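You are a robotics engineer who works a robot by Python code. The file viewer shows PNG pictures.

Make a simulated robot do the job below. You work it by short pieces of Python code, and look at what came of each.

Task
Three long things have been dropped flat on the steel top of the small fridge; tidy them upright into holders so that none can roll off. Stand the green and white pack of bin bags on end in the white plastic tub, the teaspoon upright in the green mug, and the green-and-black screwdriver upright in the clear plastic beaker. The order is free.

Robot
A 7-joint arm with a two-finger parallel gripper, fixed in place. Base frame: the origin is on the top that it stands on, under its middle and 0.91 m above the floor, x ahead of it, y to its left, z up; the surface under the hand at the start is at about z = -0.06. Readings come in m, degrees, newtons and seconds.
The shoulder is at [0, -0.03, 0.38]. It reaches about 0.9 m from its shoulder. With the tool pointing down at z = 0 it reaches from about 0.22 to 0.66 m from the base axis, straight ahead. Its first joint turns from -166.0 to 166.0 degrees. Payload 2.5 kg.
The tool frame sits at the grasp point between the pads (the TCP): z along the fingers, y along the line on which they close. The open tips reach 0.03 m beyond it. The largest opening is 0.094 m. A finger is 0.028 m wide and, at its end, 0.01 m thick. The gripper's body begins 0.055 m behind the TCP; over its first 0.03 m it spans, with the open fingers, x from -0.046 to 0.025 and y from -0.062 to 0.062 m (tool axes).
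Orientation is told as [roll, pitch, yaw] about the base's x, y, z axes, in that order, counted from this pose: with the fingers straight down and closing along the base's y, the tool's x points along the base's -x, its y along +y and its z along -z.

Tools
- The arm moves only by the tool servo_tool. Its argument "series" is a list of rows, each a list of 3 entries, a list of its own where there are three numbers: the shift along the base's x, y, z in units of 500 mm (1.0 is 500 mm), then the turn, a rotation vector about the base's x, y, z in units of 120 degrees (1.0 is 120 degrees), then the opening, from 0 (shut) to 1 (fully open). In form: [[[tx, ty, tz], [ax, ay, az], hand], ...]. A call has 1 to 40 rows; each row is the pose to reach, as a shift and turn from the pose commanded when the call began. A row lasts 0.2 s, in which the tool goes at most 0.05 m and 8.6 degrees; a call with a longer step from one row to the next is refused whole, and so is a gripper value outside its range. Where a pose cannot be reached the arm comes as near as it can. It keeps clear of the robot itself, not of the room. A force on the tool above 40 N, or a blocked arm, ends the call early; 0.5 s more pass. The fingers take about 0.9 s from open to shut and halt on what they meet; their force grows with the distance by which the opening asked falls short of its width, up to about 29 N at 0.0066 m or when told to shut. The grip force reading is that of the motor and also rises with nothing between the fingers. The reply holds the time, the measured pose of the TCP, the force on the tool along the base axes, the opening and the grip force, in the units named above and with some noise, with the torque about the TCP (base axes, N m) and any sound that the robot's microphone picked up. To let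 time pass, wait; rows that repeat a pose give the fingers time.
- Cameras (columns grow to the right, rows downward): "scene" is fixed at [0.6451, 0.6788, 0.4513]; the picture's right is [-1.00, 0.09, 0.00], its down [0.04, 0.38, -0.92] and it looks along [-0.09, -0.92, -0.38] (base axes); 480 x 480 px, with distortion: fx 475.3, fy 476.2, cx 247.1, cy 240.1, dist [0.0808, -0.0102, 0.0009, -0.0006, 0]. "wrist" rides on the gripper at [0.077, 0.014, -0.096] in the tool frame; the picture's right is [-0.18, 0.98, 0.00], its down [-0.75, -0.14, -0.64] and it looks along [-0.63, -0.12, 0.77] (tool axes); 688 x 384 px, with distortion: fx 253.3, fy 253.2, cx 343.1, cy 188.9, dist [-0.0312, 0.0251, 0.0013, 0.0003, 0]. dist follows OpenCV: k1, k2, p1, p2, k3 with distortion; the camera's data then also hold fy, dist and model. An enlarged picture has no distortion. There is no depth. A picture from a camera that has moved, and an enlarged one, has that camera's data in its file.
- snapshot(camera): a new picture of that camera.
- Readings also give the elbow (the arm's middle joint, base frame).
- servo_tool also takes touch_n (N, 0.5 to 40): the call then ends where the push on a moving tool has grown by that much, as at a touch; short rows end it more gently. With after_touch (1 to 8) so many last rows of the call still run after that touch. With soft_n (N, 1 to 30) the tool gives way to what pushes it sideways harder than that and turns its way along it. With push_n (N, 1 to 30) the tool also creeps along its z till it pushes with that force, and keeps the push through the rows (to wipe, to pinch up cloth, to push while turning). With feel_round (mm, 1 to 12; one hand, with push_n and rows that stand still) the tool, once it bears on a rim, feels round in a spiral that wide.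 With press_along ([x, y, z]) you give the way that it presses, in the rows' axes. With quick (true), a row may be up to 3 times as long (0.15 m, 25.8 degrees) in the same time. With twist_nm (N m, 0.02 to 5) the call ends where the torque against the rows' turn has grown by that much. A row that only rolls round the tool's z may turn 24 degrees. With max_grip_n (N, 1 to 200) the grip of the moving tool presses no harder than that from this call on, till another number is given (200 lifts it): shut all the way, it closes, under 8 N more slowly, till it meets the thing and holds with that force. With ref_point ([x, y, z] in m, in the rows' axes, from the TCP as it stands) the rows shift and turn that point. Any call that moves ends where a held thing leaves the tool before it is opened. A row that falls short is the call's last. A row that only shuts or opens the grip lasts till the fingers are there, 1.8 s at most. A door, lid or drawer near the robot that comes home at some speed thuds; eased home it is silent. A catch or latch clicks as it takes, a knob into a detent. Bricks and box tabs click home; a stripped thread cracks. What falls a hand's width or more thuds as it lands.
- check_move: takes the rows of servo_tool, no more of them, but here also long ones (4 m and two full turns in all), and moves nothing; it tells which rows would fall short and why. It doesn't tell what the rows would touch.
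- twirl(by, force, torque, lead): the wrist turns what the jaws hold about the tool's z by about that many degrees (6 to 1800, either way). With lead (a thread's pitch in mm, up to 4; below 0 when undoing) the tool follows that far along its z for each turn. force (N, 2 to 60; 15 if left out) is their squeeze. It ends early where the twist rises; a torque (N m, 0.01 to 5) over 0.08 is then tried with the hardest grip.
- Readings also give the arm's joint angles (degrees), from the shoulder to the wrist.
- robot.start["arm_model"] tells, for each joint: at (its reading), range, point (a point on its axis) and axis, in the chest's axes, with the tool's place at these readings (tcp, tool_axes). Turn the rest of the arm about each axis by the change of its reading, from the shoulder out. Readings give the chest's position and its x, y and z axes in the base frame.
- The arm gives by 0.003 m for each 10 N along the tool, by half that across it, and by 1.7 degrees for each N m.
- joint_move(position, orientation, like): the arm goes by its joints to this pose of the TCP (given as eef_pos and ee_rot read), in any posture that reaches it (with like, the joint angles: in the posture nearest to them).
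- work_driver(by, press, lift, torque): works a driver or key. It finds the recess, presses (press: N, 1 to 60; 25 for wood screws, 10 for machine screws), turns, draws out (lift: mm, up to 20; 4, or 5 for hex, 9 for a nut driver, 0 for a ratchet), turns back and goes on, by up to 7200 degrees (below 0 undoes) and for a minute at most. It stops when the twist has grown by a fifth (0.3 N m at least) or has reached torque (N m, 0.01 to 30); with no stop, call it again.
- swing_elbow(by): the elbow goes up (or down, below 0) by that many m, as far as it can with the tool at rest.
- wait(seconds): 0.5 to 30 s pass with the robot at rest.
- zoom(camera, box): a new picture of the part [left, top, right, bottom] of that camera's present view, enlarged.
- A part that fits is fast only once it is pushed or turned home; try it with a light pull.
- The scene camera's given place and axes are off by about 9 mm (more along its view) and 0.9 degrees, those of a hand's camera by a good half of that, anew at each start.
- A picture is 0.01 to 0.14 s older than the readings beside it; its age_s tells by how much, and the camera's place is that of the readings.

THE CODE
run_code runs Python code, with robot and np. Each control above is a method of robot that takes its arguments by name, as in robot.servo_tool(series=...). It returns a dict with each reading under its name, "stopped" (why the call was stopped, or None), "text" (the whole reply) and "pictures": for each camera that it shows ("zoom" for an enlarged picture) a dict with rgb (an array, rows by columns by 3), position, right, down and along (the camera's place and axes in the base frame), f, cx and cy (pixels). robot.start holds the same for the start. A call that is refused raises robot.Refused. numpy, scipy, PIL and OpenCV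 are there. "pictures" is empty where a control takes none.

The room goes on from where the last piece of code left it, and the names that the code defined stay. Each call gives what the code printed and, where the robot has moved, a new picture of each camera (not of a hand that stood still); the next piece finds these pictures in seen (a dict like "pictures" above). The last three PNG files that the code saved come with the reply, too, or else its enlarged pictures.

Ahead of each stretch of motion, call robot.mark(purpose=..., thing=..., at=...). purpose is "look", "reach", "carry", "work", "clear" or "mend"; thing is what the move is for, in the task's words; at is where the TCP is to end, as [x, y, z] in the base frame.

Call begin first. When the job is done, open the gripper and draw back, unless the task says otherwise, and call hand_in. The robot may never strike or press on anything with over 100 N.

Request:
begin()

```text
The code runs in /workdir/runs/start0.
time_s: 0.0
eef_pos: [0.3952, -0.0995, 0.3699]
ee_rot: [0.0, -0.1, 0.0]
contact_force: [-0.4, -0.3, -0.3]
torque: [0.02, 0.0, 0.03]
gripper_width: 0.0942
grasp_force: 0.0
joint angles: [9.8, 12.3, -0.2, 112.4, 0.1, 55.3, -10.0]
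elbow: [0.1119, -0.0525, 0.7282]
chest position: [-0.0007, 0.0008, 0.3799]
chest axes: [[1.0, 0.0, 0.0], [0.0, 1.0, 0.0], [0.0, 0.0, 1.0]]
at 0 s; pictures: scene, wrist
```

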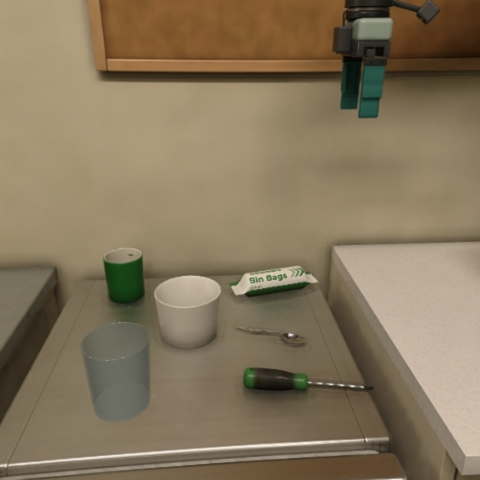

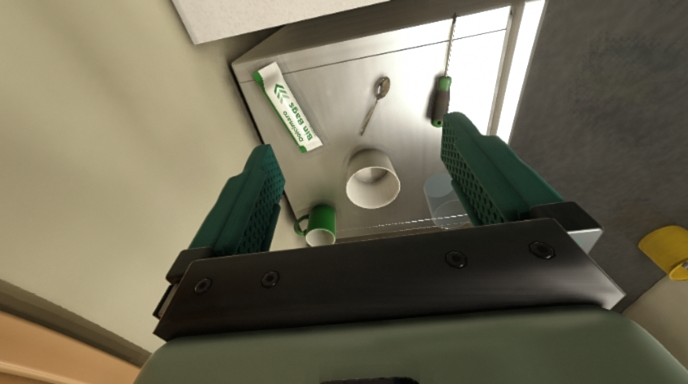

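```python
import numpy as np, cv2
from PIL import Image
s=robot.start
print({k:v for k,v in s.items() if k not in('pictures',)})
for c,p in s['pictures'].items():
    print(c,{k:v for k,v in p.items() if k!='rgb'})
z1=robot.zoom(camera='scene',box=[200,230,400,430])
z2=robot.zoom(camera='scene',box=[50,230,250,430])
z3=robot.zoom(camera='wrist',box=[230,0,530,260])
for z in (z1,z2,z3):
    p=z['pictures']['zoom'];print({k:v for k,v in p.items() if k!='rgb'},p['rgb'].shape)
```

```text
{'stopped': None, 'text': 'time_s: 0.0\neef_pos: [0.3952, -0.0995, 0.3699]\nee_rot: [0.0, -0.1, 0.0]\ncontact_force: [-0.4, -0.3, -0.3]\ntorque: [0.02, 0.0, 0.03]\ngripper_width: 0.0942\ngrasp_force: 0.0\njoint angles: [9.8, 12.3, -0.2, 112.4, 0.1, 55.3, -10.0]\nelbow: [0.1119, -0.0525, 0.7282]\nchest position: [-0.0007, 0.0008, 0.3799]\nchest axes: [[1.0, 0.0, 0.0], [0.0, 1.0, 0.0], [0.0, 0.0, 1.0]]', 'time_s': 0.0, 'eef_pos': [0.3952, -0.0995, 0.3699], 'ee_rot': [0.0, -0.1, 0.0], 'contact_force': [-0.4, -0.3, -0.3], 'torque': [0.02, 0.0, 0.03], 'gripper_width': 0.0942, 'grasp_force': 0.0, 'joint angles': [9.8, 12.3, -0.2, 112.4, 0.1, 55.3, -10.0], 'elbow': [0.1119, -0.0525, 0.7282], 'chest position': [-0.0007, 0.0008, 0.3799], 'chest axes': [[1.0, 0.0, 0.0], [0.0, 1.0, 0.0], [0.0, 0.0, 1.0]], 'arm_model': {'at': [9.76, 12.27, -0.2, 112.39, 0.06, 55.33, -9.98], 'range': [[-164.0, 164.0], [-84.0, 118.0], [-147.0, 147.0], [2.0, 147.0], [-164.0, 164.0], [-115.0, 115.0], [-172.0, 172.0]], 'point': [[0.0, -0.03, -0.11], [0.0, -0.03, 0.0], [0.023, -0.034, 0.1072], [0.1125, -0.0495, 0.3494], [0.2174, -0.0679, 0.3211], [0.3961, -0.0994, 0.1956], [0.3961, -0.0994, 0.1256]], 'axis': [[0.0, 0.0, -1.0], [0.1695, 0.9855, 0.0], [0.2095, -0.036, 0.9771], [0.1729, 0.9849, -0.0007], [0.81, -0.1426, -0.5688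], [0.1734, 0.9848, 0.0001], [0.0001, 0.0001, -1.0]], 'slides': [False, False, False, False, False, False, False], 'tcp': [0.3961, -0.0993, -0.0094], 'tool_axes': [[-1.0, 0.0002, -0.0001], [0.0002, 1.0, 0.0001], [0.0001, 0.0001, -1.0]]}}
scene {'position': array([0.6451, 0.6788, 0.4513]), 'right': array([-0.9956,  0.0939,  0.    ]), 'down': array([ 0.0361,  0.3826, -0.9232]), 'along': array([-0.0867, -0.9191, -0.3843]), 'f': 475.3, 'cx': 247.1, 'cy': 240.1, 'fy': 476.2, 'dist': array([ 0.0808, -0.0102,  0.0009, -0.0006,  0.    ]), 'model': 'radial', 'age_s': 0.044}
wrist {'position': array([ 0.3184, -0.0846,  0.4675]), 'right': array([0.1825, 0.9832, 0.0013]), 'down': array([ 0.7531, -0.1407,  0.6428]), 'along': array([ 0.6321, -0.1162, -0.766 ]), 'f': 253.3, 'cx': 343.1, 'cy': 188.9, 'fy': 253.2, 'dist': array([-0.0312,  0.0251,  0.0013,  0.0003,  0.    ]), 'model': 'radial', 'age_s': 0.024}
{'position': array([0.6451, 0.6788, 0.4513]), 'right': array([-0.9956,  0.0939,  0.    ]), 'down': array([ 0.0361,  0.3826, -0.9232]), 'along': array([-0.0867, -0.9191, -0.3843]), 'f': 1147.6, 'cx': 113.6, 'cy': 26.5, 'age_s': 0.044} (480, 480, 3)
{'position': array([0.6451, 0.6788, 0.4513]), 'right': array([-0.9956,  0.0939,  0.    ]), 'down': array([ 0.0361,  0.3826, -0.9232]), 'along': array([-0.0867, -0.9191, -0.3843]), 'f': 1156.6, 'cx': 472.8, 'cy': 24.6, 'age_s': 0.044} (480, 480, 3)
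{'position': array([ 0.3184, -0.0846,  0.4675]), 'right': array([0.1825, 0.9832, 0.0013]), 'down': array([ 0.7531, -0.1407,  0.6428]), 'along': array([ 0.6321, -0.1162, -0.766 ]), 'f': 368.1, 'cx': 289.9, 'cy': 278.1, 'age_s': 0.024} (382, 688, 3)
at 0 s; pictures: 002_zoom.png, 003_zoom.png, 004_zoom.png
```

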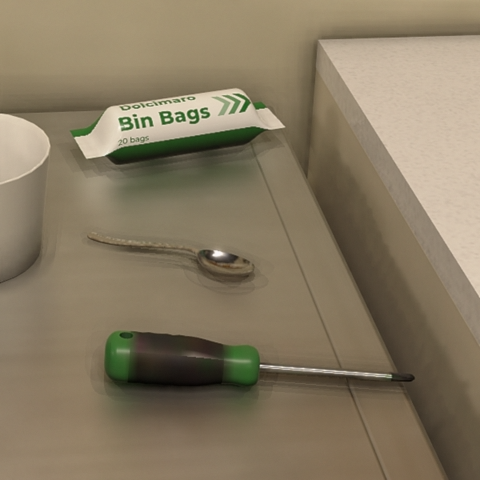

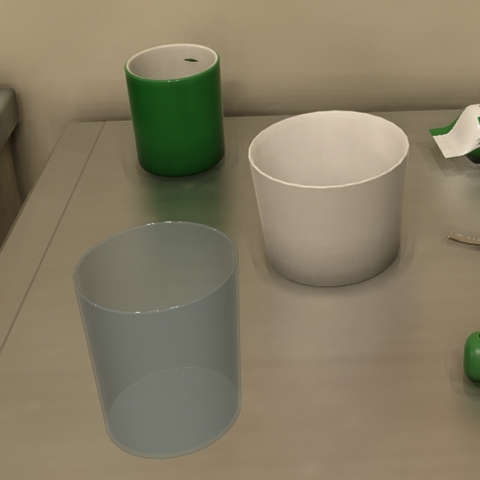

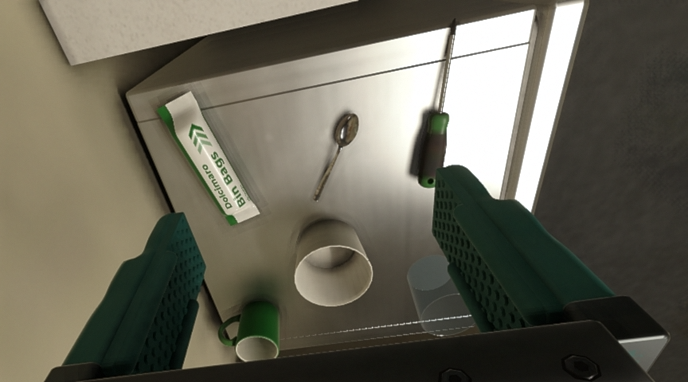

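```python
from scipy.spatial.transform import Rotation as Rot
def ray(p,u,v):
    if 'dist' in p and p.get('dist') is not None:
        K=np.array([[p['f'],0,p['cx']],[0,p.get('fy',p['f']),p['cy']],[0,0,1.]])
        x,y=cv2.undistortPoints(np.array([[[u,v]]],float),K,np.array(p['dist'],float))[0,0]
    else:
        x,y=(u-p['cx'])/p['f'],(v-p['cy'])/p['f']
    d=x*np.array(p['right'])+y*np.array(p['down'])+np.array(p['along'])
    return np.array(p['position'],float),d/np.linalg.norm(d)
def proj(p,X):
    X=np.atleast_2d(X)-np.array(p['position'])
    c=np.stack([X@np.array(p['right']),X@np.array(p['down']),X@np.array(p['along'])],1)
    K=np.array([[p['f'],0,p['cx']],[0,p.get('fy',p['f']),p['cy']],[0,0,1.]])
    d=np.array(p['dist'],float) if p.get('dist') is not None else np.zeros(5)
    return cv2.projectPoints(c,np.zeros(3),np.zeros(3),K,d)[0][:,0]
def onz(p,u,v,z):
    o,d=ray(p,u,v);return o+d*(z-o[2])/d[2]
def tri(*obs):
    A=np.zeros((3,3));b=np.zeros(3);R=[]
    for p,u,v in obs:
        o,d=ray(p,u,v);M=np.eye(3)-np.outer(d,d);A+=M;b+=M@o;R.append((o,M))
    X=np.linalg.solve(A,b)
    return X,[float(np.linalg.norm(M@(X-o))) for o,M in R]
np.set_printoptions(precision=4,suppress=True)
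Z={}
def zm(name,cam,box):
    Z[name]=robot.zoom(camera=cam,box=box)['pictures']['zoom'];return Z[name]
def save(name,p,scale=1):
    im=Image.fromarray(p['rgb'] if isinstance(p,dict) else p)
    if scale!=1: im=im.resize((int(im.width*scale),int(im.height*scale)),Image.LANCZOS)
    im.save(name+'.png')
S0=s['pictures']['scene'];W0=s['pictures']['wrist']
Z['s1']=z1['pictures']['zoom'];Z['s2']=z2['pictures']['zoom'];Z['w1']=z3['pictures']['zoom']
zm('wbag','wrist',[230,50,370,160]);zm('wsp','wrist',[340,0,500,150]);zm('whold','wrist',[280,135,490,255])
```

```text
at 0 s; pictures: 005_zoom.png, 006_zoom.png, 007_zoom.png
```

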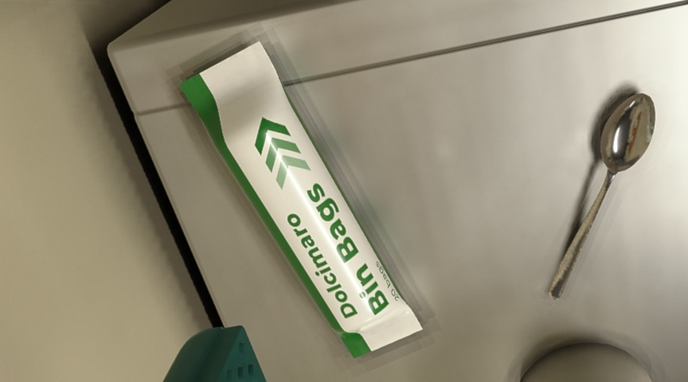

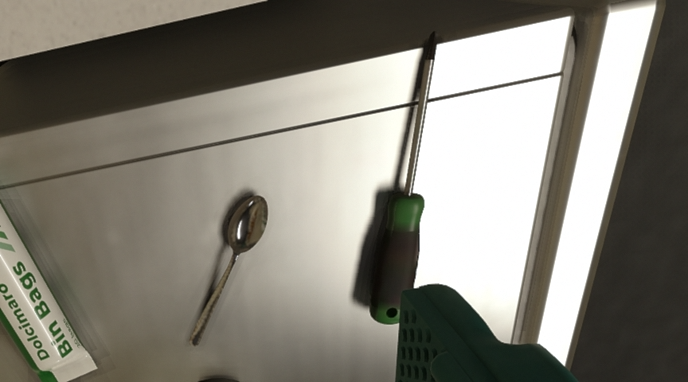

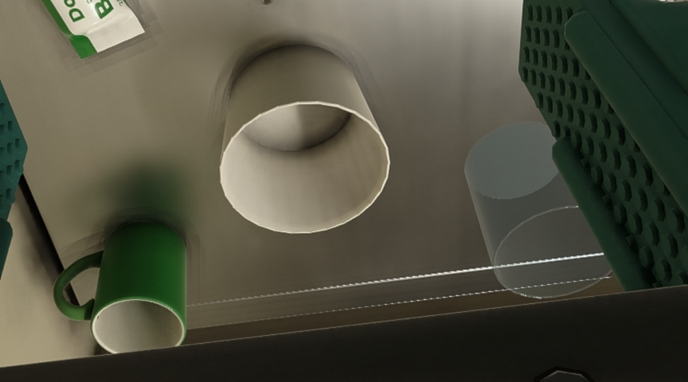

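```python
zm('sbag','scene',[222,235,322,335]);zm('ssp','scene',[225,290,315,380]);zm('ssd','scene',[235,310,385,460])
```

```text
at 0 s; pictures: 008_zoom.png, 009_zoom.png, 010_zoom.png
```

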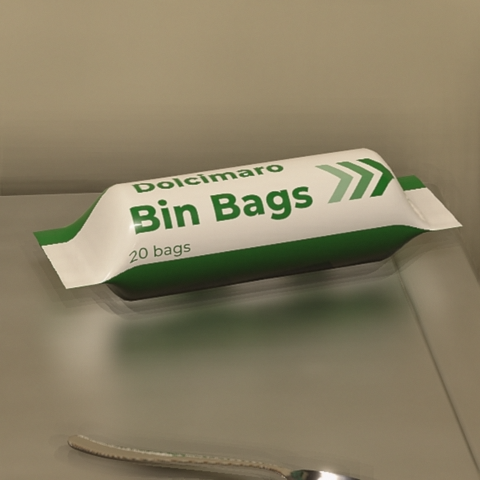

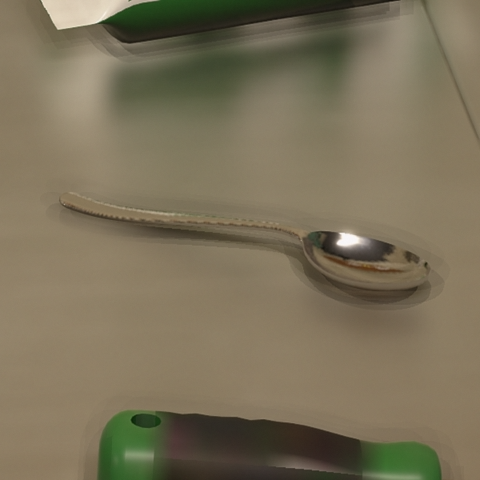

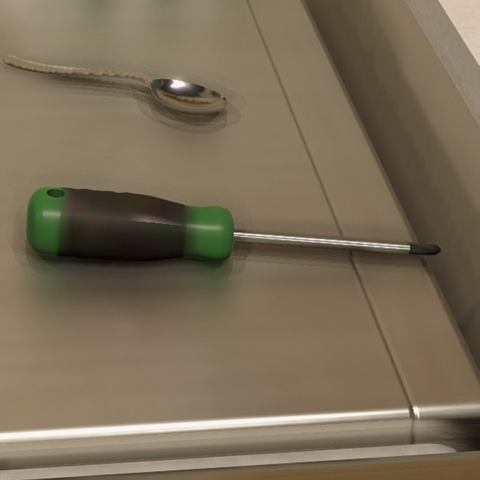

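```python
pairs={
'bag far-x +y corner':(('sbag',65,289),('wbag',423,329)),
'bag far-x -y corner':(('sbag',33,233),('wbag',354,358)),
'bag near +y corner':(('sbag',462,226),('wbag',260,41)),
'bag near -y corner':(('sbag',415,176),('wbag',180,85)),
'bag B':(('sbag',131,230),('wbag',386,311)),
'spoon handle end':(('ssp',61,200),('wbag',554,297)),
'spoon neck':(('ssp',302,235),('wbag',611,172)),
'spoon tip':(('ssp',430,268),('wbag',644,94)),
'sd tip':(('ssd',441,250),('wsp',434,31)),
'sd shaft start':(('ssd',235,237),('wsp',409,195)),
'sd hole':(('ssd',56,192),('wsp',392,313)),
}
for k,(a,b) in pairs.items():
    X,r=tri((Z[a[0]],a[1],a[2]),(Z[b[0]],b[1],b[2]));print(k,X,np.round(r,4))
from scipy.optimize import least_squares
def fitcirc(obs,x0):
    def res(q):
        r=[]
        for p,pts in obs:
            for u,v in pts:
                P=onz(p,u,v,q[2]);r.append(np.hypot(P[0]-q[0],P[1]-q[1])-q[3])
        return r
    o=least_squares(res,x0);return o.x,np.abs(o.fun).max()
tub_s=[(249,155),(270,127),(330,111),(385,119),(409,144),(390,171),(320,187),(270,179)]
tub_w=[(220,172),(245,122),(305,102),(360,116),(389,160),(368,208),(303,233),(245,216)]
print('tub',fitcirc([(Z['s2'],tub_s),(Z['whold'],tub_w)],[.7,-.05,.03,.06]))
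mug_s=[(125,67),(145,50),(180,43),(210,48),(219,58),(200,73),(165,80),(135,77)]
mug_w=[(91,326),(105,305),(135,297),(168,305),(186,330),(100,345)]
print('mug',fitcirc([(Z['s2'],mug_s),(Z['whold'],mug_w)],[.8,-.2,.03,.04]))
bk_s=[(73,278),(100,243),(170,222),(215,229),(238,254),(215,290),(140,313),(90,303)]
bk_w=[(495,264),(520,226),(575,207),(510,290),(545,298),(590,289)]
print('beaker',fitcirc([(Z['s2'],bk_s),(Z['whold'],bk_w)],[.8,.15,.05,.04]))
bb_s=[(106,420),(130,384),(185,367),(225,377),(241,402),(220,439),(160,459),(120,448)]
bb_w=[(464,166),(485,135),(525,122),(480,193),(510,198),(545,186)]
print('beaker base',fitcirc([(Z['s2'],bb_s),(Z['whold'],bb_w)],[.8,.15,-.05,.04]))
```

```text
bag far-x +y corner [ 0.5897 -0.1803 -0.0279] [0.0021 0.0021]
bag far-x -y corner [ 0.6008 -0.2296 -0.0259] [0.0026 0.0026]
bag near +y corner [ 0.4071 -0.2241 -0.0296] [0.0027 0.0027]
bag near -y corner [ 0.4188 -0.2731 -0.0276] [0.0034 0.0034]
bag B [ 0.5609 -0.1952 -0.0079] [0.0033 0.0033]
spoon handle end [ 0.5941 -0.094  -0.049 ] [0.0017 0.0017]
spoon neck [ 0.5146 -0.0496 -0.0396] [0.0016 0.0016]
spoon tip [ 0.4748 -0.0273 -0.0404] [0.0016 0.0016]
sd tip [ 0.394   0.0955 -0.0488] [0.0016 0.0016]
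sd shaft start [ 0.4948  0.0846 -0.0415] [0.002 0.002]
sd hole [ 0.5802  0.0703 -0.0198] [0.0011 0.0011]
tub (array([ 0.6817, -0.0841,  0.0389,  0.059 ]), np.float64(0.0030181283773436304))
mug (array([ 0.8174, -0.2367,  0.0454,  0.0381]), np.float64(0.0038768391558319515))
beaker (array([0.7769, 0.0917, 0.061 , 0.0471]), np.float64(0.002373125647057897))
beaker base (array([ 0.7779,  0.0899, -0.048 ,  0.0415]), np.float64(0.001908637472983317))
at 0 s; pictures: none, as the robot has not moved
```

```python
zm('shand','scene',[320,0,450,130])
zm('sfing','scene',[325,50,405,130])
zm('sall','scene',[0,200,280,480])
for nm,(u,v) in {'counter far corner':(331,245),'counter near':(464,460)}.items(): print(nm,onz(S0,u,v,0.0))
print('counter corner',tri((S0,331,245),(W0,195,44)))
print('fridge corner back',tri((Z['s1'],283,104),(Z['wbag'],108,47)))
for nm,(u,v) in {'fr back l':(75,281),'fr back r':(318,274),'fr front r':(388,438),'fr front l':(10,462)}.items(): print(nm,onz(S0,u,v,-0.055))
print(proj(Z['sfing'],np.array([[0.3952,-0.0995+.047,0.3399],[0.3952,-0.0995+.057,0.3399],[0.3952,-0.0995-.047,0.3399]])))
print(proj(Z['shand'],W0['position']))
```

```text
counter far corner [ 0.3452 -0.3512  0.    ]
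counter near [ 0.3556  0.2792 -0.    ]
counter corner (array([ 0.3523, -0.3318,  0.0091]), [0.001453243172739525, 0.0014532431727396291])
fridge corner back (array([ 0.3932, -0.3084, -0.0461]), [0.007842815821207999, 0.007842815821208103])
fr back l [ 0.9436 -0.3284 -0.055 ]
fr back r [ 0.3836 -0.3093 -0.055 ]
fr front r [ 0.4043  0.1887 -0.055 ]
fr front l [ 0.9042  0.1773 -0.055 ]
[[238.2068 409.7327]
 [250.8361 415.6997]
 [133.2793 360.1574]]
[[356.1704  98.45  ]]
at 0 s; pictures: 011_zoom.png, 012_zoom.png, 013_zoom.png
```

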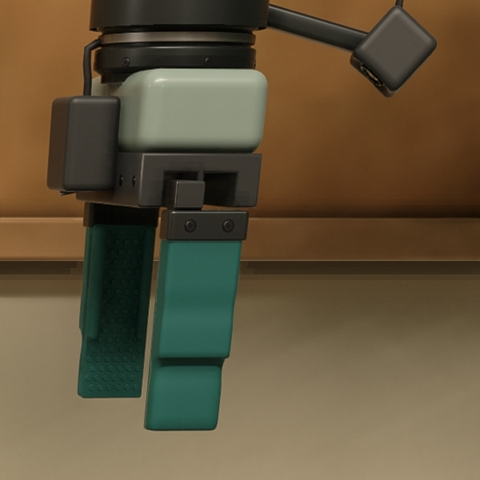

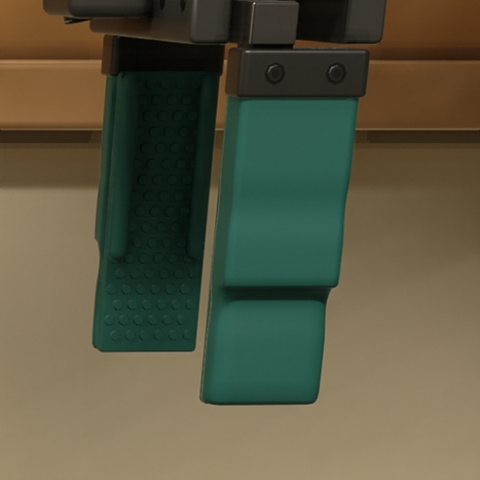

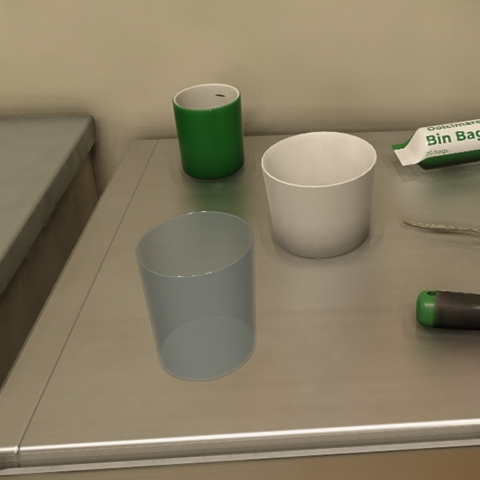

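```python
R0=np.diag([-1.,1,-1])
def Rtool(rpy): return Rot.from_euler('xyz',rpy,degrees=True).as_matrix()@R0
def toolpts(r,P): return np.array(r['eef_pos'])+np.atleast_2d(P)@Rtool(r['ee_rot']).T
zl=zm('wfl','wrist',[220,125,320,205]);zr=zm('wfr','wrist',[420,95,520,175])
for z,sg in((zl,-1),(zr,1)):
    print(proj(z,toolpts(s,[[.014,sg*.047,.03],[-.014,sg*.047,.03],[.014,sg*.057,.03]])))
print(proj(Z['sfing'],toolpts(s,[[.014,.057,.03],[-.014,.057,.03],[.014,-.047,.03],[-.014,-.047,.03]])))
AM=s['arm_model'];CH=np.array([0,0,0.38])
def fk(q):
    R=np.eye(3);t=np.zeros(3);pts=[]
    for i in range(7):
        a=np.array(AM['axis'][i]);a=a/np.linalg.norm(a);p=np.array(AM['point'][i])
        pts.append(R@p+t+CH)
        Ri=Rot.from_rotvec(a*np.radians(q[i]-AM['at'][i])).as_matrix()
        t=R@(p-Ri@p)+t;R=R@Ri
    return R@np.array(AM['tcp'])+t+CH,R@np.array(AM['tool_axes']).T,np.array(pts)
for j4 in (2,10,20,25,30,35,40,50,60):
    q=list(AM['at']);q[3]=j4;P=fk(q)[2];print(j4,np.linalg.norm(P[5]-P[1]))
print(robot.check_move.__doc__)
```

```text
[[281.6848  90.2087]
 [364.1714 269.7629]
 [204.0622 103.5031]]
[[123.9205  98.1907]
 [119.5897 305.3223]
 [215.7079  82.4702]]
[[304.5792 415.0039]
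 [196.5071 416.4034]
 [180.9636 359.6244]
 [ 85.094  360.6963]]
2 0.6912032402370191
10 0.6938892054977197
20 0.6925095086507408
25 0.6898480250191211
30 0.6858781029087794
35 0.6806073819464146
40 0.6740460079920264
50 0.6571043109157706
60 0.6351835680362015
None
at 0 s; pictures: 014_zoom.png, 015_zoom.png
```

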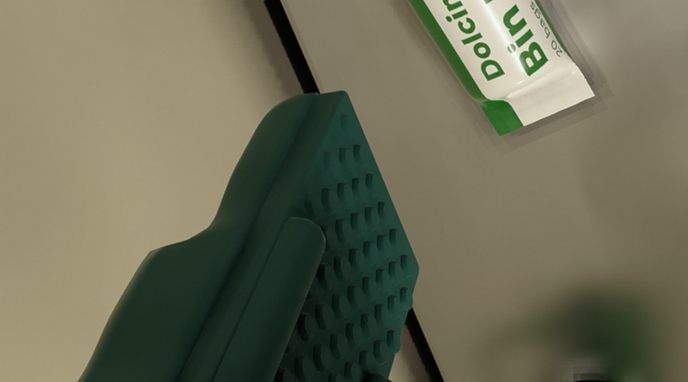

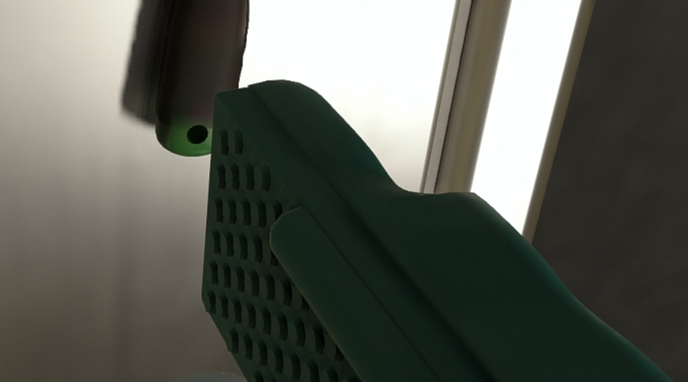

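```python
# every picture carries the tool pose at which it was taken
def tag(p,cam,r): p['cam']=cam;p['Rt']=Rtool(r['ee_rot']);p['pt']=np.array(r['eef_pos']);return p
for k,p in Z.items(): tag(p,'scene' if k[0]=='s' else 'wrist',s)
Z['S0']=tag(S0,'scene',s);Z['W0']=tag(W0,'wrist',s)
CAL=np.zeros(12)
def cor(p,c=None):
    c=CAL if c is None else c
    q=dict(p)
    if p['cam']=='scene': dR=Rot.from_rotvec(c[3:6]).as_matrix();dt=c[0:3]
    else: dR=Rot.from_rotvec(p['Rt']@c[9:12]).as_matrix();dt=p['Rt']@c[6:9]
    q['position']=np.array(p['position'])+dt
    for k in('right','down','along'): q[k]=dR@np.array(p[k])
    return q
LM={k:list(v) for k,v in pairs.items() if not k.startswith('spoon')}
LM['spoon handle end']=list(pairs['spoon handle end'])
LM['counter']=[('S0',331,245),('W0',195,44)]
LM['counter']=[('s1',318,40),('w1',72,65)]
FING=[('wfl',345,91,(.0135,-.048,.03)),('wfl',418,268,(-.0135,-.048,.03)),('wfr',217,92,(.0135,.048,.03)),('wfr',202,298,(-.0135,.048,.03)),
      ('sfing',196,351,(.014,-.048,.03)),('sfing',96,351,(-.014,-.048,.03)),('sfing',316,404,(.014,.057,.03)),('sfing',205,404,(-.014,.057,.03))]
CIR={'tub':[('s2',tub_s),('whold',tub_w)],'mug':[('s2',mug_s),('whold',mug_w)],'beaker':[('s2',bk_s),('whold',bk_w)],'beakerbase':[('s2',bb_s),('whold',bb_w)]}
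C0={'tub':[.68,-.084,.039,.059],'mug':[.817,-.237,.045,.038],'beaker':[.777,.09,.06,.047],'beakerbase':[.777,.09,-.05,.0415]}
ZK={'counter':0.0}
def bundle(verbose=True):
    global CAL,PT,CI
    keys=list(LM);ck=list(CIR)
    X0=[tri(*[(cor(Z[n]),u,v) for n,u,v in LM[k]])[0] for k in keys]
    x0=np.concatenate([CAL,np.ravel(X0),np.ravel([C0[k] for k in ck])])
    def res(x):
        c=x[:12];r=[*(c[0:3]/.006),*(c[3:6]/np.radians(.6)),*(c[6:9]/.004),*(c[9:12]/np.radians(.35))]
        cache={}
        def cam(n):
            if n not in cache: cache[n]=cor(Z[n],c)
            return cache[n]
        def e(n,u,v,X,sig):
            o,d=ray(cam(n),u,v);w=X-o;L=w@d
            return list((w-d*L)/np.hypot(sig,L*0.0008))
        for i,k in enumerate(keys):
            X=x[12+3*i:15+3*i]
            for n,u,v in LM[k]: r+=e(n,u,v,X,.0007)
            if k in ZK: r.append((X[2]-ZK[k])/.001)
        for n,u,v,P in FING: r+=e(n,u,v,Z[n]['pt']+Z[n]['Rt']@np.array(P),.0008)
        b=12+3*len(keys)
        for i,k in enumerate(ck):
            q=x[b+4*i:b+4*i+4]
            for n,pts in CIR[k]:
                for u,v in pts:
                    P=onz(cam(n),u,v,q[2]);r.append((np.hypot(P[0]-q[0],P[1]-q[1])-q[3])/.002)
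        return np.array(r)
    o=least_squares(res,x0,loss='soft_l1',x_scale=.01)
    CAL=o.x[:12];PT={k:o.x[12+3*i:15+3*i] for i,k in enumerate(keys)};b=12+3*len(keys)
    CI={k:o.x[b+4*i:b+4*i+4] for i,k in enumerate(ck)}
    if verbose:
        print('scene',CAL[:3],np.degrees(CAL[3:6]),'wrist',CAL[6:9],np.degrees(CAL[9:]),'rms',np.sqrt(np.mean(o.fun**2)),'max',np.abs(o.fun).max())
        for k in keys: print(k,PT[k],np.round(tri(*[(cor(Z[n]),u,v) for n,u,v in LM[k]])[1],4))
        for k in ck: print(k,CI[k])
bundle()
def T(*o): return tri(*[(cor(Z[n]),u,v) for n,u,v in o])
for k in('spoon neck','spoon tip'): print(k,T(*pairs[k]))
```

```text
scene [-0.0037 -0.0006 -0.0046] [-0.2326 -0.3315  0.4062] wrist [-0.     -0.0085  0.0005] [0.0208 0.3148 0.1413] rms 0.3575698514420154 max 2.130860555884492
bag far-x +y corner [ 0.5924 -0.1918 -0.0358] [0.0002 0.0002]
bag far-x -y corner [ 0.604  -0.2421 -0.0338] [0.0001 0.0001]
bag near +y corner [ 0.4078 -0.2363 -0.0374] [0. 0.]
bag near -y corner [ 0.42   -0.2864 -0.0356] [0.0005 0.0005]
bag B [ 0.5638 -0.2071 -0.0156] [0.0011 0.0011]
sd tip [ 0.3941  0.088  -0.0557] [0.0002 0.0002]
sd shaft start [ 0.4958  0.0769 -0.0487] [0.0006 0.0006]
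sd hole [ 0.582   0.0623 -0.027 ] [0.0001 0.0001]
spoon handle end [ 0.5966 -0.1042 -0.0569] [0.0003 0.0003]
counter [ 0.3514 -0.3463 -0.    ] [0.0001 0.0001]
tub [ 0.6844 -0.0944  0.0327  0.0596]
mug [ 0.8221 -0.2482  0.0404  0.0392]
beaker [0.7805 0.0827 0.0541 0.0475]
beakerbase [ 0.7818  0.0806 -0.0565  0.0418]
spoon neck (array([ 0.5161, -0.0591, -0.047 ]), [0.0002638692549674944, 0.00026386925496738045])
spoon tip (array([ 0.4759, -0.0364, -0.0478]), [0.0002957328065324056, 0.00029573280653235495])
at 0 s; pictures: none, as the robot has not moved
```

```python
tag(zm('shb','scene',[325,0,405,80]),'scene',s);tag(zm('shc','scene',[380,0,450,70]),'scene',s)
def boxpts(x0,x1,y0,y1,z0,z1): return np.array([[x,y,z] for x in(x0,x1) for y in(y0,y1) for z in(z0,z1)])
EDG=[(0,1),(2,3),(4,5),(6,7),(0,2),(1,3),(4,6),(5,7),(0,4),(1,5),(2,6),(3,7)]
def drawbox(im,p,P,col=(255,0,0)):
    uv=proj(p,P)
    for a,b in EDG: cv2.line(im,tuple(np.round(uv[a]).astype(int)),tuple(np.round(uv[b]).astype(int)),col,1)
im=Z['shb']['rgb'].copy();p=cor(Z['shb'])
drawbox(im,p,toolpts(s,boxpts(-.025,.025,-.055,.055,-.055,-.075)))
drawbox(im,p,toolpts(s,boxpts(-.046,-.024,-.018,.018,-.058,-.098)),(255,255,0))
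save('a',im,2)
im=Z['shc']['rgb'].copy();p=cor(Z['shc'])
drawbox(im,p,toolpts(s,boxpts(.07,.108,-.012,.03,-.088,-.13)))
save('b',im,2)
```

```text
at 0 s; pictures: a.png, b.png
```

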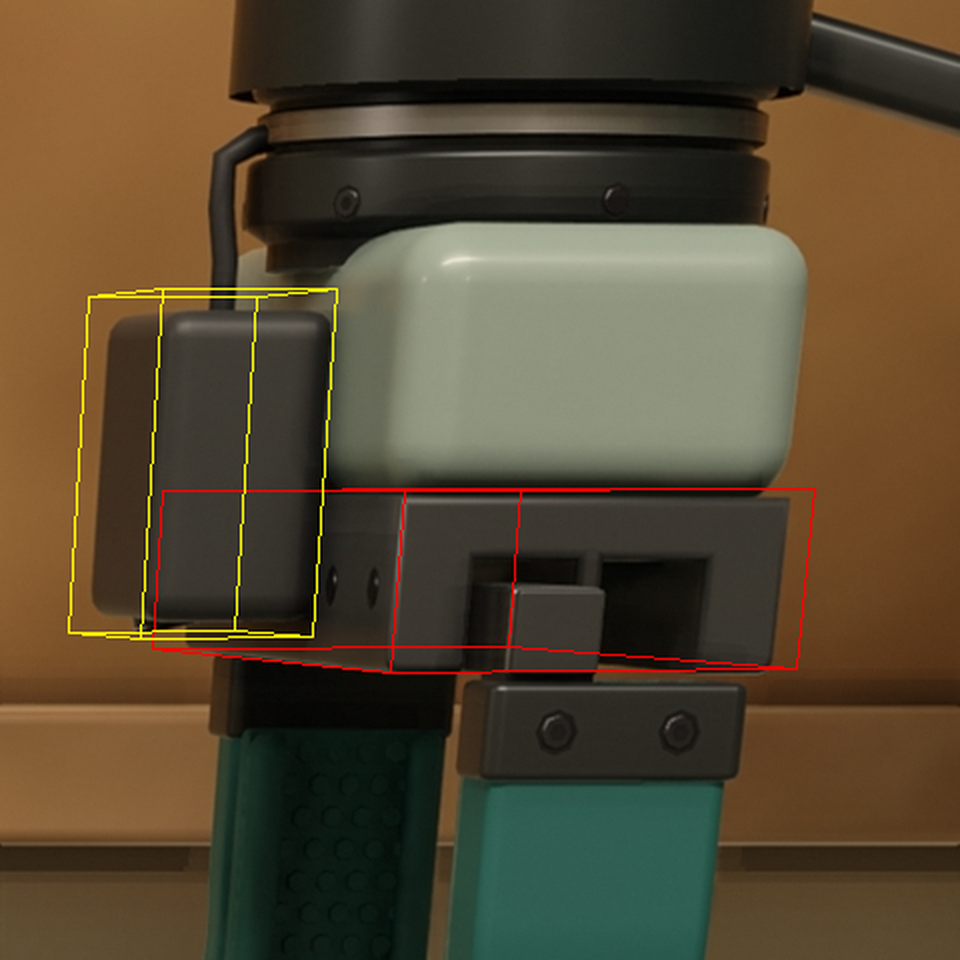

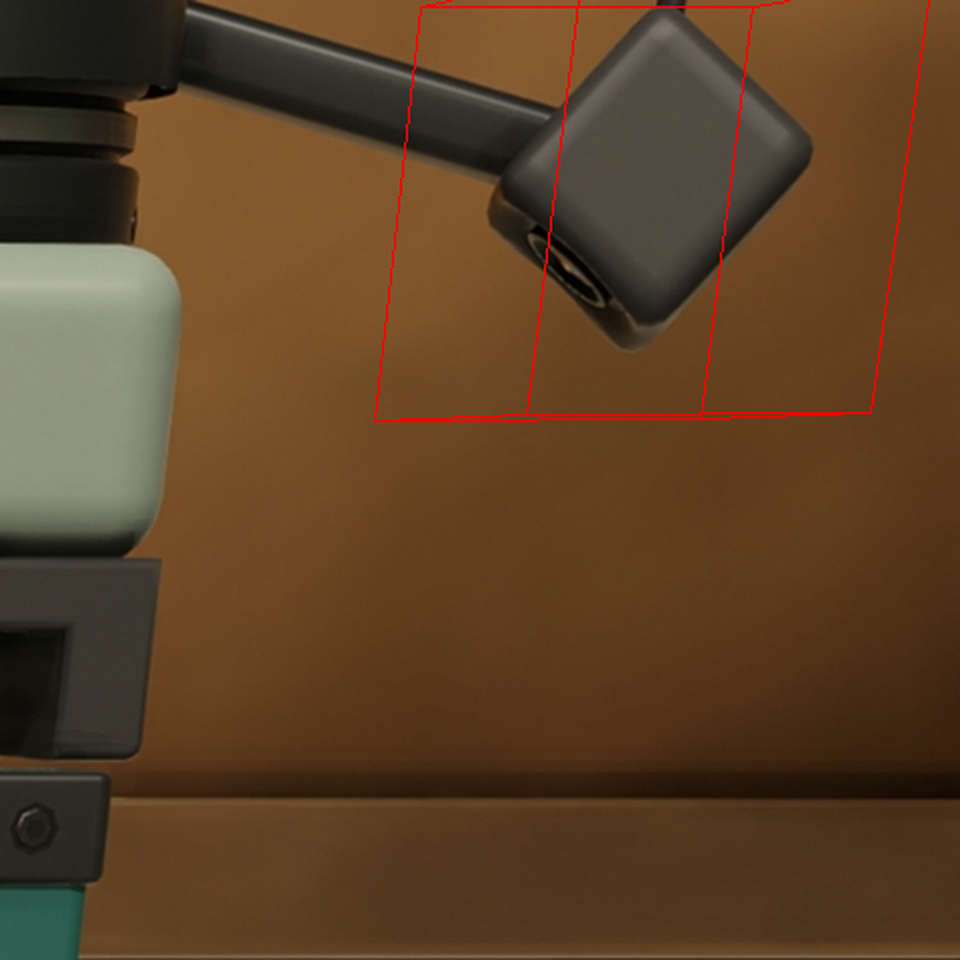

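```python
from scipy.interpolate import CubicSpline, PchipInterpolator
def RT(yaw,pitch=0,roll=0):
    # pitch>0: fingers swing forward from straight down; roll about the tool's own z
    return Rot.from_euler('z',yaw,degrees=True).as_matrix()@Rot.from_euler('y',-pitch,degrees=True).as_matrix()@R0@Rot.from_euler('z',roll,degrees=True).as_matrix()
def az(x,y): return np.degrees(np.arctan2(y+.03,x))
# state: x,y,z,yaw,pitch,roll,opening(m)
CMD=np.array([0.3955,-0.0995,0.370,0,0,0,.094]);LAST=s
def plan(wps,v=.036,w=6.5,start=None,minrows=2):
    W=np.array([CMD if start is None else start]+[list(a) for a in wps],float)
    d=np.diff(W,axis=0)
    seg=np.maximum.reduce([np.linalg.norm(d[:,:3],axis=1)/v,np.linalg.norm(d[:,3:6],axis=1)/w,np.abs(d[:,6])/.02,np.full(len(d),.3)])
    t=np.r_[0,np.cumsum(seg)];f=PchipInterpolator(t,W)
    tt=np.linspace(0,t[-1],600);P=f(tt);dd=np.diff(P,axis=0)
    c=np.r_[0,np.cumsum(np.maximum.reduce([np.linalg.norm(dd[:,:3],axis=1)/v,np.linalg.norm(dd[:,3:6],axis=1)/w,np.abs(dd[:,6])/.02])+1e-9)]
    n=max(minrows,int(np.ceil(c[-1]+2.5)))
    k=np.arange(n)+.5;sp=np.minimum(1,np.minimum(k/2.2,(n-k)/2.8));u=np.cumsum(sp)/sp.sum()
    return f(np.interp(u*c[-1],c,tt))
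def rows(P,start=None):
    c=CMD if start is None else start;Rc=RT(*c[3:6])
    return [[((p[:3]-c[:3])/.5).tolist(),(Rot.from_matrix(RT(*p[3:6])@Rc.T).as_rotvec(degrees=True)/120).tolist(),float(np.clip(p[6]/.094,0,1))] for p in P]
def show(r):
    print({k:r.get(k) for k in('stopped','time_s','eef_pos','ee_rot','contact_force','torque','gripper_width','grasp_force','joint angles')})
    ex=[l for l in r['text'].split('\n') if l.split(':')[0] not in('time_s','eef_pos','ee_rot','contact_force','torque','gripper_width','grasp_force','joint angles','elbow','chest position','chest axes')]
    if ex: print(ex)
def run(P,**kw):
    global CMD,LAST
    r=robot.servo_tool(series=rows(P),**kw);LAST=r;show(r)
    if r['stopped'] is None: CMD=np.array(P[-1],float)
    else: print('STOPPED: CMD not updated')
    return r
def snap(name,cam,box=None):
    p=robot.snapshot(camera=cam)['pictures'][cam] if box is None else robot.zoom(camera=cam,box=box)['pictures']['zoom']
    Z[name]=tag(p,cam,LAST);return p
he=PT['spoon handle end'];tp=T(*pairs['spoon tip'])[0]
us=(he-tp)[:2];us/=np.linalg.norm(us);ysp=np.degrees(np.arctan2(us[1],us[0]));g=he[:2]-.03*us
print(ysp,g)
pre=[g[0],g[1],.025,ysp,0,0,.034]
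P1=plan([[g[0]-.015,g[1]+.003,.13,ysp,0,0,.04],pre])
print(len(P1),robot.check_move(series=rows(P1))['text'])
mg=CI['mug'];am=az(*mg[:2]);um=np.array([np.cos(np.radians(am)),np.sin(np.radians(am))]);rm=np.hypot(mg[0],mg[1]+.03);print(am,rm)
def pol(r,a): return [r*np.cos(np.radians(a)),r*np.sin(np.radians(a))-.03]
for th,rr in((80,.825),(80,.832),(85,.82),(85,.826)):
    Q=np.array([pre,[g[0],g[1],-.028,ysp,0,0,0],[*pol(.58,am),.15,am,0,0,0],[*pol(.7,am),.22,am,45,0,0],[*pol(rr,am),.19,am,th,0,0],[*pol(rr,am),.06,am,th,0,0]])
    print(th,rr,robot.check_move(series=rows(Q))['text'])
```

```text
-29.331641335138514 [ 0.5704 -0.0895]
14 every row is in reach
-14.862419350016232 0.8505595223922522
80 0.825 every row is in reach
80 0.832 every row is in reach
85 0.82 every row is in reach
85 0.826 every row is in reach
at 0 s; pictures: scene, wrist
```

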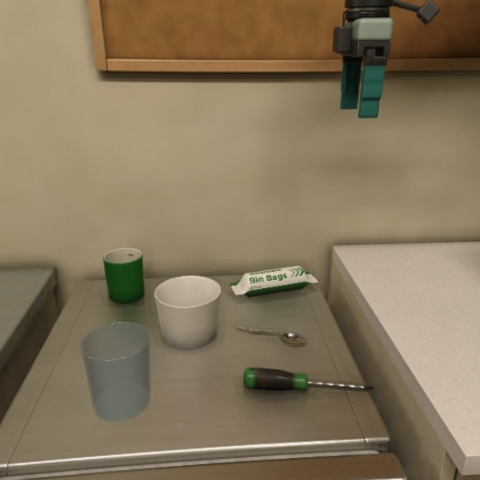

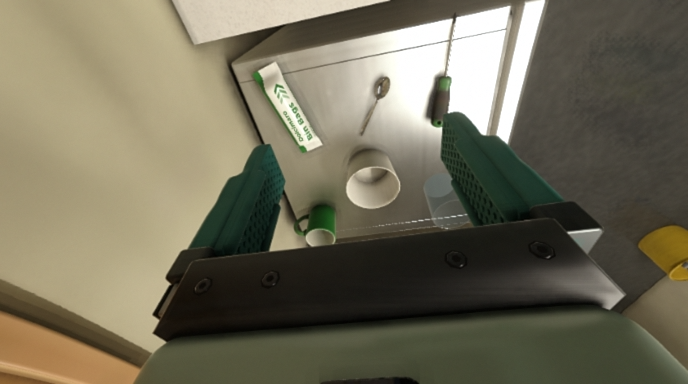

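```python
robot.mark(purpose='reach',thing='teaspoon',at=[float(g[0]),float(g[1]),-0.028])
r=run(P1)
snap('W1','wrist');snap('S1','scene')
snap('w1a','wrist',[260,0,460,200]);snap('s1a','scene',[190,240,320,370]);
```

```text
{'stopped': None, 'time_s': 3.5, 'eef_pos': [0.5713, -0.089, 0.0272], 'ee_rot': [-0.1, 0.1, -29.3], 'contact_force': [-0.2, -0.4, 0.4], 'torque': [0.04, 0.04, 0.03], 'gripper_width': 0.034, 'grasp_force': 0.0, 'joint angles': [3.5, 69.5, -3.9, 75.1, 6.2, 35.7, 19.2]}
["joints allow a turn about the tool's z of: [180.0, -230.0]"]
at 3 s; pictures: scene, wrist, 027_zoom.png, 028_zoom.png
```

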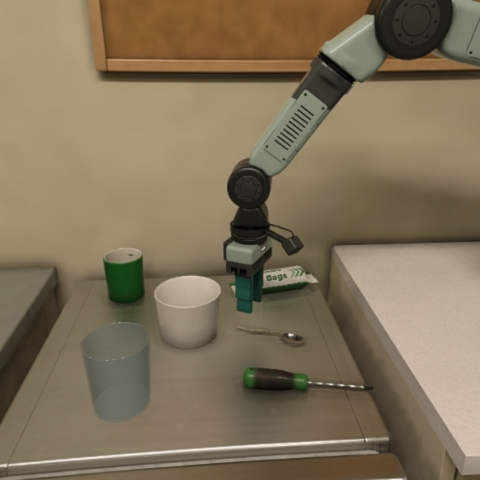

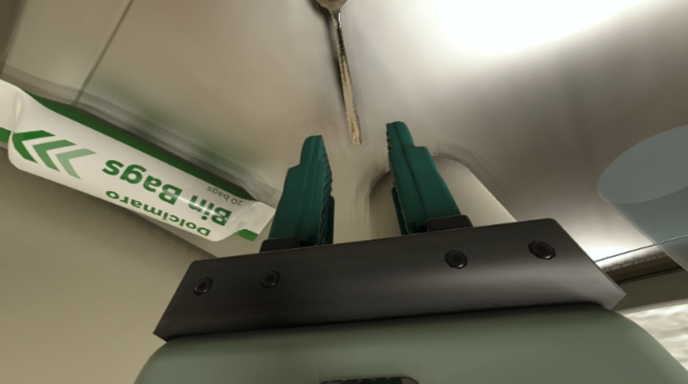

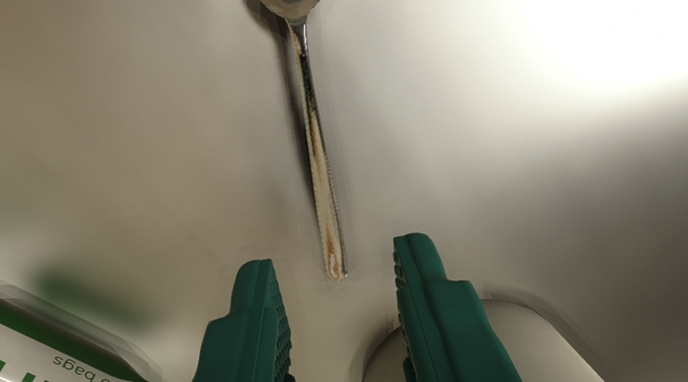

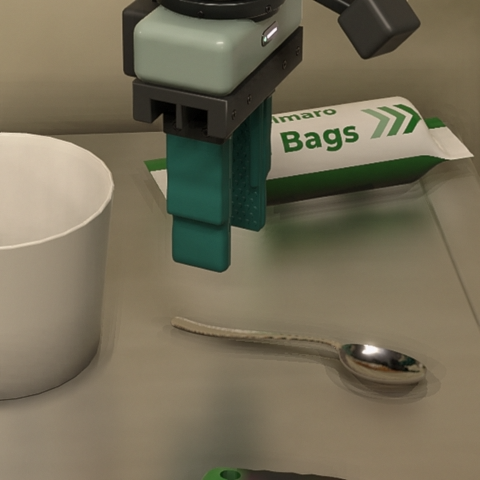

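```python
snap('w1b','wrist',[0,60,300,260]);snap('s1b','scene',[205,270,285,350]);snap('s1c','scene',[145,260,240,355]);
for n in('w1a','s1b','w1b'): print(n,proj(cor(Z[n]),np.array([PT['spoon handle end'],T(*pairs['spoon neck'])[0],PT['bag B'],PT['bag far-x +y corner'],PT['bag far-x -y corner']])))
print(proj(cor(Z['s1b']),toolpts(LAST,[[.014,.027,.03],[-.014,.027,.03],[.014,-.018,.03],[.014,-.027,.03]])))
```

```text
w1a [[344.7795 286.0579]
 [301.1453  34.4144]
 [107.0268 422.2009]
 [192.8355 408.3491]
 [144.9917 467.1725]]
s1b [[189.5926 343.6442]
 [460.0571 382.6802]
 [261.7813  76.7494]
 [183.9102 152.6382]
 [142.9157  81.9955]]
w1b [[704.0551 171.485 ]
 [660.3205 -80.7376]
 [465.7554 307.9413]
 [551.7615 294.0576]
 [503.8076 353.0164]]
[[278.1014 268.3357]
 [193.7166 248.9619]
 [336.2205 198.9727]
 [347.2584 185.7994]]
at 3 s; pictures: 030_zoom.png, 031_zoom.png, 032_zoom.png
```

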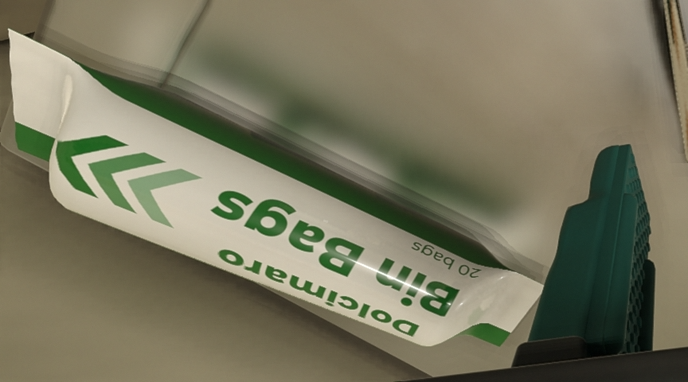

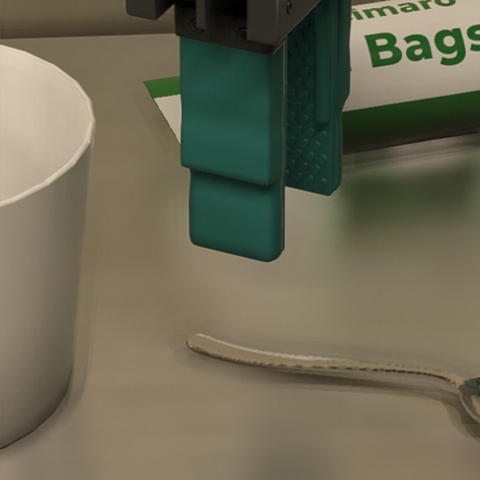

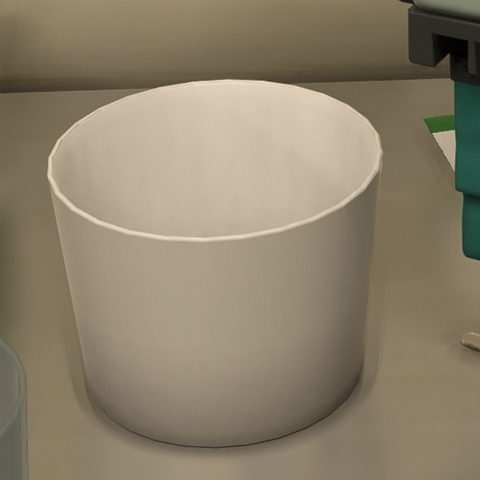

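```python
LM['spoon handle end']=[('s1b',188,342),('wbag',554,297),('w1a',338,280)]
LM['spoon neck']=[('s1b',459,381),('wbag',611,172),('w1a',298,25)]
LM['bag B'].append(('w1b',459,290))
LM['bag far-x +y corner'].append(('w1b',543,285))
LM['bag far-x -y corner'].append(('w1b',501,347))
LM['bag near +y corner'].append(('w1b',9,29))
LM['bag near -y corner'].append(('w1b',17,150))
FING+=[('s1b',274,263,(.0135,.027,.03)),('s1b',190,244,(-.0135,.027,.03)),('s1b',331,196,(.0135,-.018,.03)),
       ('w1a',271,259,(.0135,-.018,.03)),('w1a',394,237,(.0135,.018,.03))]
CIR['tub'].append(('s1c',[(48,172),(75,120),(150,88),(230,79),(310,90),(365,119),(383,155),(365,191),(300,227),(205,242),(125,234),(70,208)]))
bundle()
he=PT['spoon handle end'];tp=T(*pairs['spoon tip'])[0];nk=PT['spoon neck'];print(tp)
us=(he-nk)[:2];us/=np.linalg.norm(us);print(np.degrees(np.arctan2(us[1],us[0])))
# handle profile: scene rays cut with the spoon's vertical plane
n=np.array([-us[1],us[0],0])
for u,v in[(200,343),(230,352),(260,359),(300,364),(350,367),(400,370),(440,375)]:
    o,d=ray(cor(Z['s1b']),u,v);X=o+d*((he-o)@n)/(d@n);print(round((he-X)[:2]@us,4),round(X[2],4))
for (u1,v1),(u2,v2) in[((323,255),(346,251)),((314,190),(333,187))]:
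    print('w',np.linalg.norm(onz(cor(Z['w1a']),u1,v1,-.055)-onz(cor(Z['w1a']),u2,v2,-.055)))
# tub base gives the top's height
for z in(-.056,-.058,-.06,-.062):
    Pb=np.array([onz(cor(Z['s1c']),u,v,z) for u,v in[(90,398),(125,430),(170,444),(220,447),(280,437),(330,412),(358,385)]])
    print(z,np.round(np.linalg.norm(Pb[:,:2]-CI['tub'][:2],axis=1),4))
```

```text
scene [-0.0011 -0.     -0.0055] [-0.1559  0.1409  0.3168] wrist [-0.0019 -0.0082 -0.0008] [-0.0126  0.8644  0.2019] rms 0.5913934886103055 max 3.079426621637758
bag far-x +y corner [ 0.5888 -0.1918 -0.0379] [0.0009 0.0008 0.0015]
bag far-x -y corner [ 0.6014 -0.2418 -0.0364] [0.0003 0.0002 0.0003]
bag near +y corner [ 0.4046 -0.2358 -0.0379] [0.0002 0.0002 0.0003]
bag near -y corner [ 0.4166 -0.2858 -0.0356] [0.0008 0.0007 0.0005]
bag B [ 0.5598 -0.207  -0.0195] [0.0006 0.0025 0.0028]
sd tip [ 0.3912  0.0889 -0.056 ] [0.0002 0.0002]
sd shaft start [ 0.4932  0.0776 -0.0498] [0.0006 0.0006]
sd hole [ 0.5796  0.0629 -0.0288] [0.0002 0.0002]
spoon handle end [ 0.5937 -0.1045 -0.0589] [0.0005 0.0008 0.0006]
counter [ 0.3485 -0.3461 -0.0002] [0. 0.]
spoon neck [ 0.5138 -0.0584 -0.0481] [0.0003 0.0007 0.0007]
tub [ 0.6826 -0.0943  0.0299  0.0599]
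mug [ 0.8201 -0.2482  0.0364  0.0392]
beaker [0.779  0.0828 0.0507 0.0473]
beakerbase [ 0.7794  0.0808 -0.0601  0.0417]
[ 0.4731 -0.0358 -0.0488]
-30.028508284391744
0.0037 -0.0582
0.0144 -0.0587
0.0249 -0.0584
0.0388 -0.0564
0.056 -0.0527
0.0728 -0.0492
0.086 -0.0473
w 0.009449255104453682
w 0.007129793341088326
-0.056 [0.0534 0.0552 0.0557 0.0558 0.0553 0.0535 0.0529]
-0.058 [0.0526 0.0531 0.0531 0.053  0.0526 0.0514 0.0518]
-0.06 [0.0519 0.0512 0.0505 0.0501 0.0499 0.0495 0.0509]
-0.062 [0.0514 0.0494 0.048  0.0473 0.0473 0.0476 0.0501]
at 3 s; pictures: none, as the robot has not moved
```

```python
rr=robot.snapshot(camera='wrist');print(rr['text'],list(rr))
camoff=Rtool(s['ee_rot']).T@(W0['position']-np.array(s['eef_pos']));print(camoff)
for p in(Z['W1'],Z['w1a'],Z['w1b'],rr['pictures']['wrist'],seen['wrist']): print(p['position']-Rtool(LAST['ee_rot'])@camoff,p['along'])
print(CMD,fk(LAST['joint angles'])[0])
```

```text
taken ['stopped', 'text', 'taken', 'pictures']
[ 0.0766  0.0149 -0.0977]
[ 0.5701 -0.0895  0.0248] [ 0.4908 -0.4125 -0.7674]
[ 0.5701 -0.0895  0.0248] [ 0.4908 -0.4125 -0.7674]
[ 0.5701 -0.0895  0.0248] [ 0.4908 -0.4125 -0.7674]
[ 0.5701 -0.0895  0.0248] [ 0.4908 -0.4125 -0.7674]
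[ 0.5701 -0.0895  0.0248] [ 0.4908 -0.4125 -0.7674]
[  0.5704  -0.0895   0.025  -29.3316   0.       0.       0.034 ] [ 0.5707 -0.0882  0.0261]
at 3 s; pictures: none, as the robot has not moved
```

```python
def camR(p):
    M=np.stack([p['right'],p['down'],p['along']],1);U,_,V=np.linalg.svd(M);return U@V
Rt0=Rtool([0.0,-0.07,0.0]);RC=Rt0.T@camR(W0);camoff=Rt0.T@(W0['position']-np.array(s['eef_pos']))
def pose_now():
    p=robot.snapshot(camera='wrist')['pictures']['wrist'];R=camR(p)@RC.T
    return np.array(p['position'])-R@camoff,R
def snap(name,cam,box=None):
    t,R=pose_now()
    p=robot.snapshot(camera=cam)['pictures'][cam] if box is None else robot.zoom(camera=cam,box=box)['pictures']['zoom']
    p['cam']=cam;p['pt']=t;p['Rt']=R;Z[name]=p;return p
t,R=pose_now();print(t,Rot.from_matrix(R@R0.T).as_euler('xyz',degrees=True))
for n in('W1','S1','w1a','s1a','w1b','s1b','s1c'): Z[n]['pt']=t;Z[n]['Rt']=R
LM.pop('bag B')
bundle()
he=PT['spoon handle end'];tp=T(*pairs['spoon tip'])[0];nk=PT['spoon neck'];print(tp)
us=(he-nk)[:2];us/=np.linalg.norm(us);print(np.degrees(np.arctan2(us[1],us[0])),he[:2]-.028*us)
```

```text
[ 0.57   -0.0897  0.0248] [ -0.135    0.0776 -29.4293]
scene [-0.0006  0.0019 -0.0066] [-0.2109  0.259   0.3334] wrist [-0.0015 -0.0086 -0.0001] [-0.0169  0.8793  0.1581] rms 0.4389924251671493 max 2.512333983556181
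bag far-x +y corner [ 0.5884 -0.1921 -0.0389] [0.0008 0.0009 0.0016]
bag far-x -y corner [ 0.6011 -0.2421 -0.0373] [0.0003 0.0002 0.0002]
bag near +y corner [ 0.4041 -0.2361 -0.0386] [0.0001 0.0003 0.0002]
bag near -y corner [ 0.4161 -0.2861 -0.0363] [0.0008 0.0008 0.0004]
sd tip [ 0.3905  0.0888 -0.0572] [0. 0.]
sd shaft start [ 0.4926  0.0776 -0.0512] [0.0007 0.0007]
sd hole [ 0.5792  0.0629 -0.0302] [0.0001 0.0001]
spoon handle end [ 0.5933 -0.1047 -0.0601] [0.0004 0.0007 0.0007]
counter [ 0.3481 -0.3461 -0.0002] [0.0001 0.0001]
spoon neck [ 0.5132 -0.0585 -0.0493] [0.0002 0.0006 0.0006]
tub [ 0.6825 -0.0944  0.0285  0.0601]
mug [ 0.8204 -0.2484  0.035   0.0392]
beaker [0.7792 0.0832 0.0491 0.0475]
beakerbase [ 0.7794  0.0812 -0.0618  0.0418]
[ 0.4725 -0.036  -0.05  ]
-29.976765519666802 [ 0.5691 -0.0908]
at 3 s; pictures: none, as the robot has not moved
```

```python
g=he[:2]-.028*us;ysp=-29.9
r=run(plan([[g[0],g[1],-.022,ysp,0,0,.026]],v=.02))
P=np.array([[g[0],g[1],z,ysp,0,0,.026] for z in np.r_[-.025,-.0275,-.029,np.arange(-.030,-.0371,-.001)]])
r=run(P,touch_n=2.0)
print(pose_now()[0])
snap('w2a','wrist',[260,20,460,220]);snap('s2a','scene',[195,255,305,365]);
```

```text
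{'stopped': None, 'time_s': 5.3, 'eef_pos': [0.5686, -0.09, -0.0207], 'ee_rot': [-0.1, -0.1, -29.7], 'contact_force': [-0.2, 0.1, 0.2], 'torque': [-0.02, -0.02, 0.03], 'gripper_width': 0.0259, 'grasp_force': 0.0, 'joint angles': [3.9, 75.6, -3.7, 71.3, 6.6, 33.2, 19.3]}
["joints allow a turn about the tool's z of: [180.0, -230.0]"]
{'stopped': "stopped in row 7: the force on the tool changed by as much as was asked; the commanded pose now lies on the row's line, as far along as the tool got", 'time_s': 7.2, 'eef_pos': [0.5688, -0.091, -0.0301], 'ee_rot': [-0.1, -0.1, -29.7], 'contact_force': [-0.3, -0.3, 1.0], 'torque': [0.0, -0.04, 0.0], 'gripper_width': 0.0259, 'grasp_force': 0.1, 'joint angles': [4.0, 76.9, -3.7, 70.1, 6.6, 33.0, 19.4]}
["joints allow a turn about the tool's z of: [180.0, -230.0]", "stopped in row 7: the force on the tool changed by as much as was asked; the commanded pose now lies on the row's line, as far along as the tool got"]
STOPPED: CMD not updated
[ 0.5687 -0.0912 -0.0301]
at 7 s; pictures: scene, wrist, 039_zoom.png, 041_zoom.png
```

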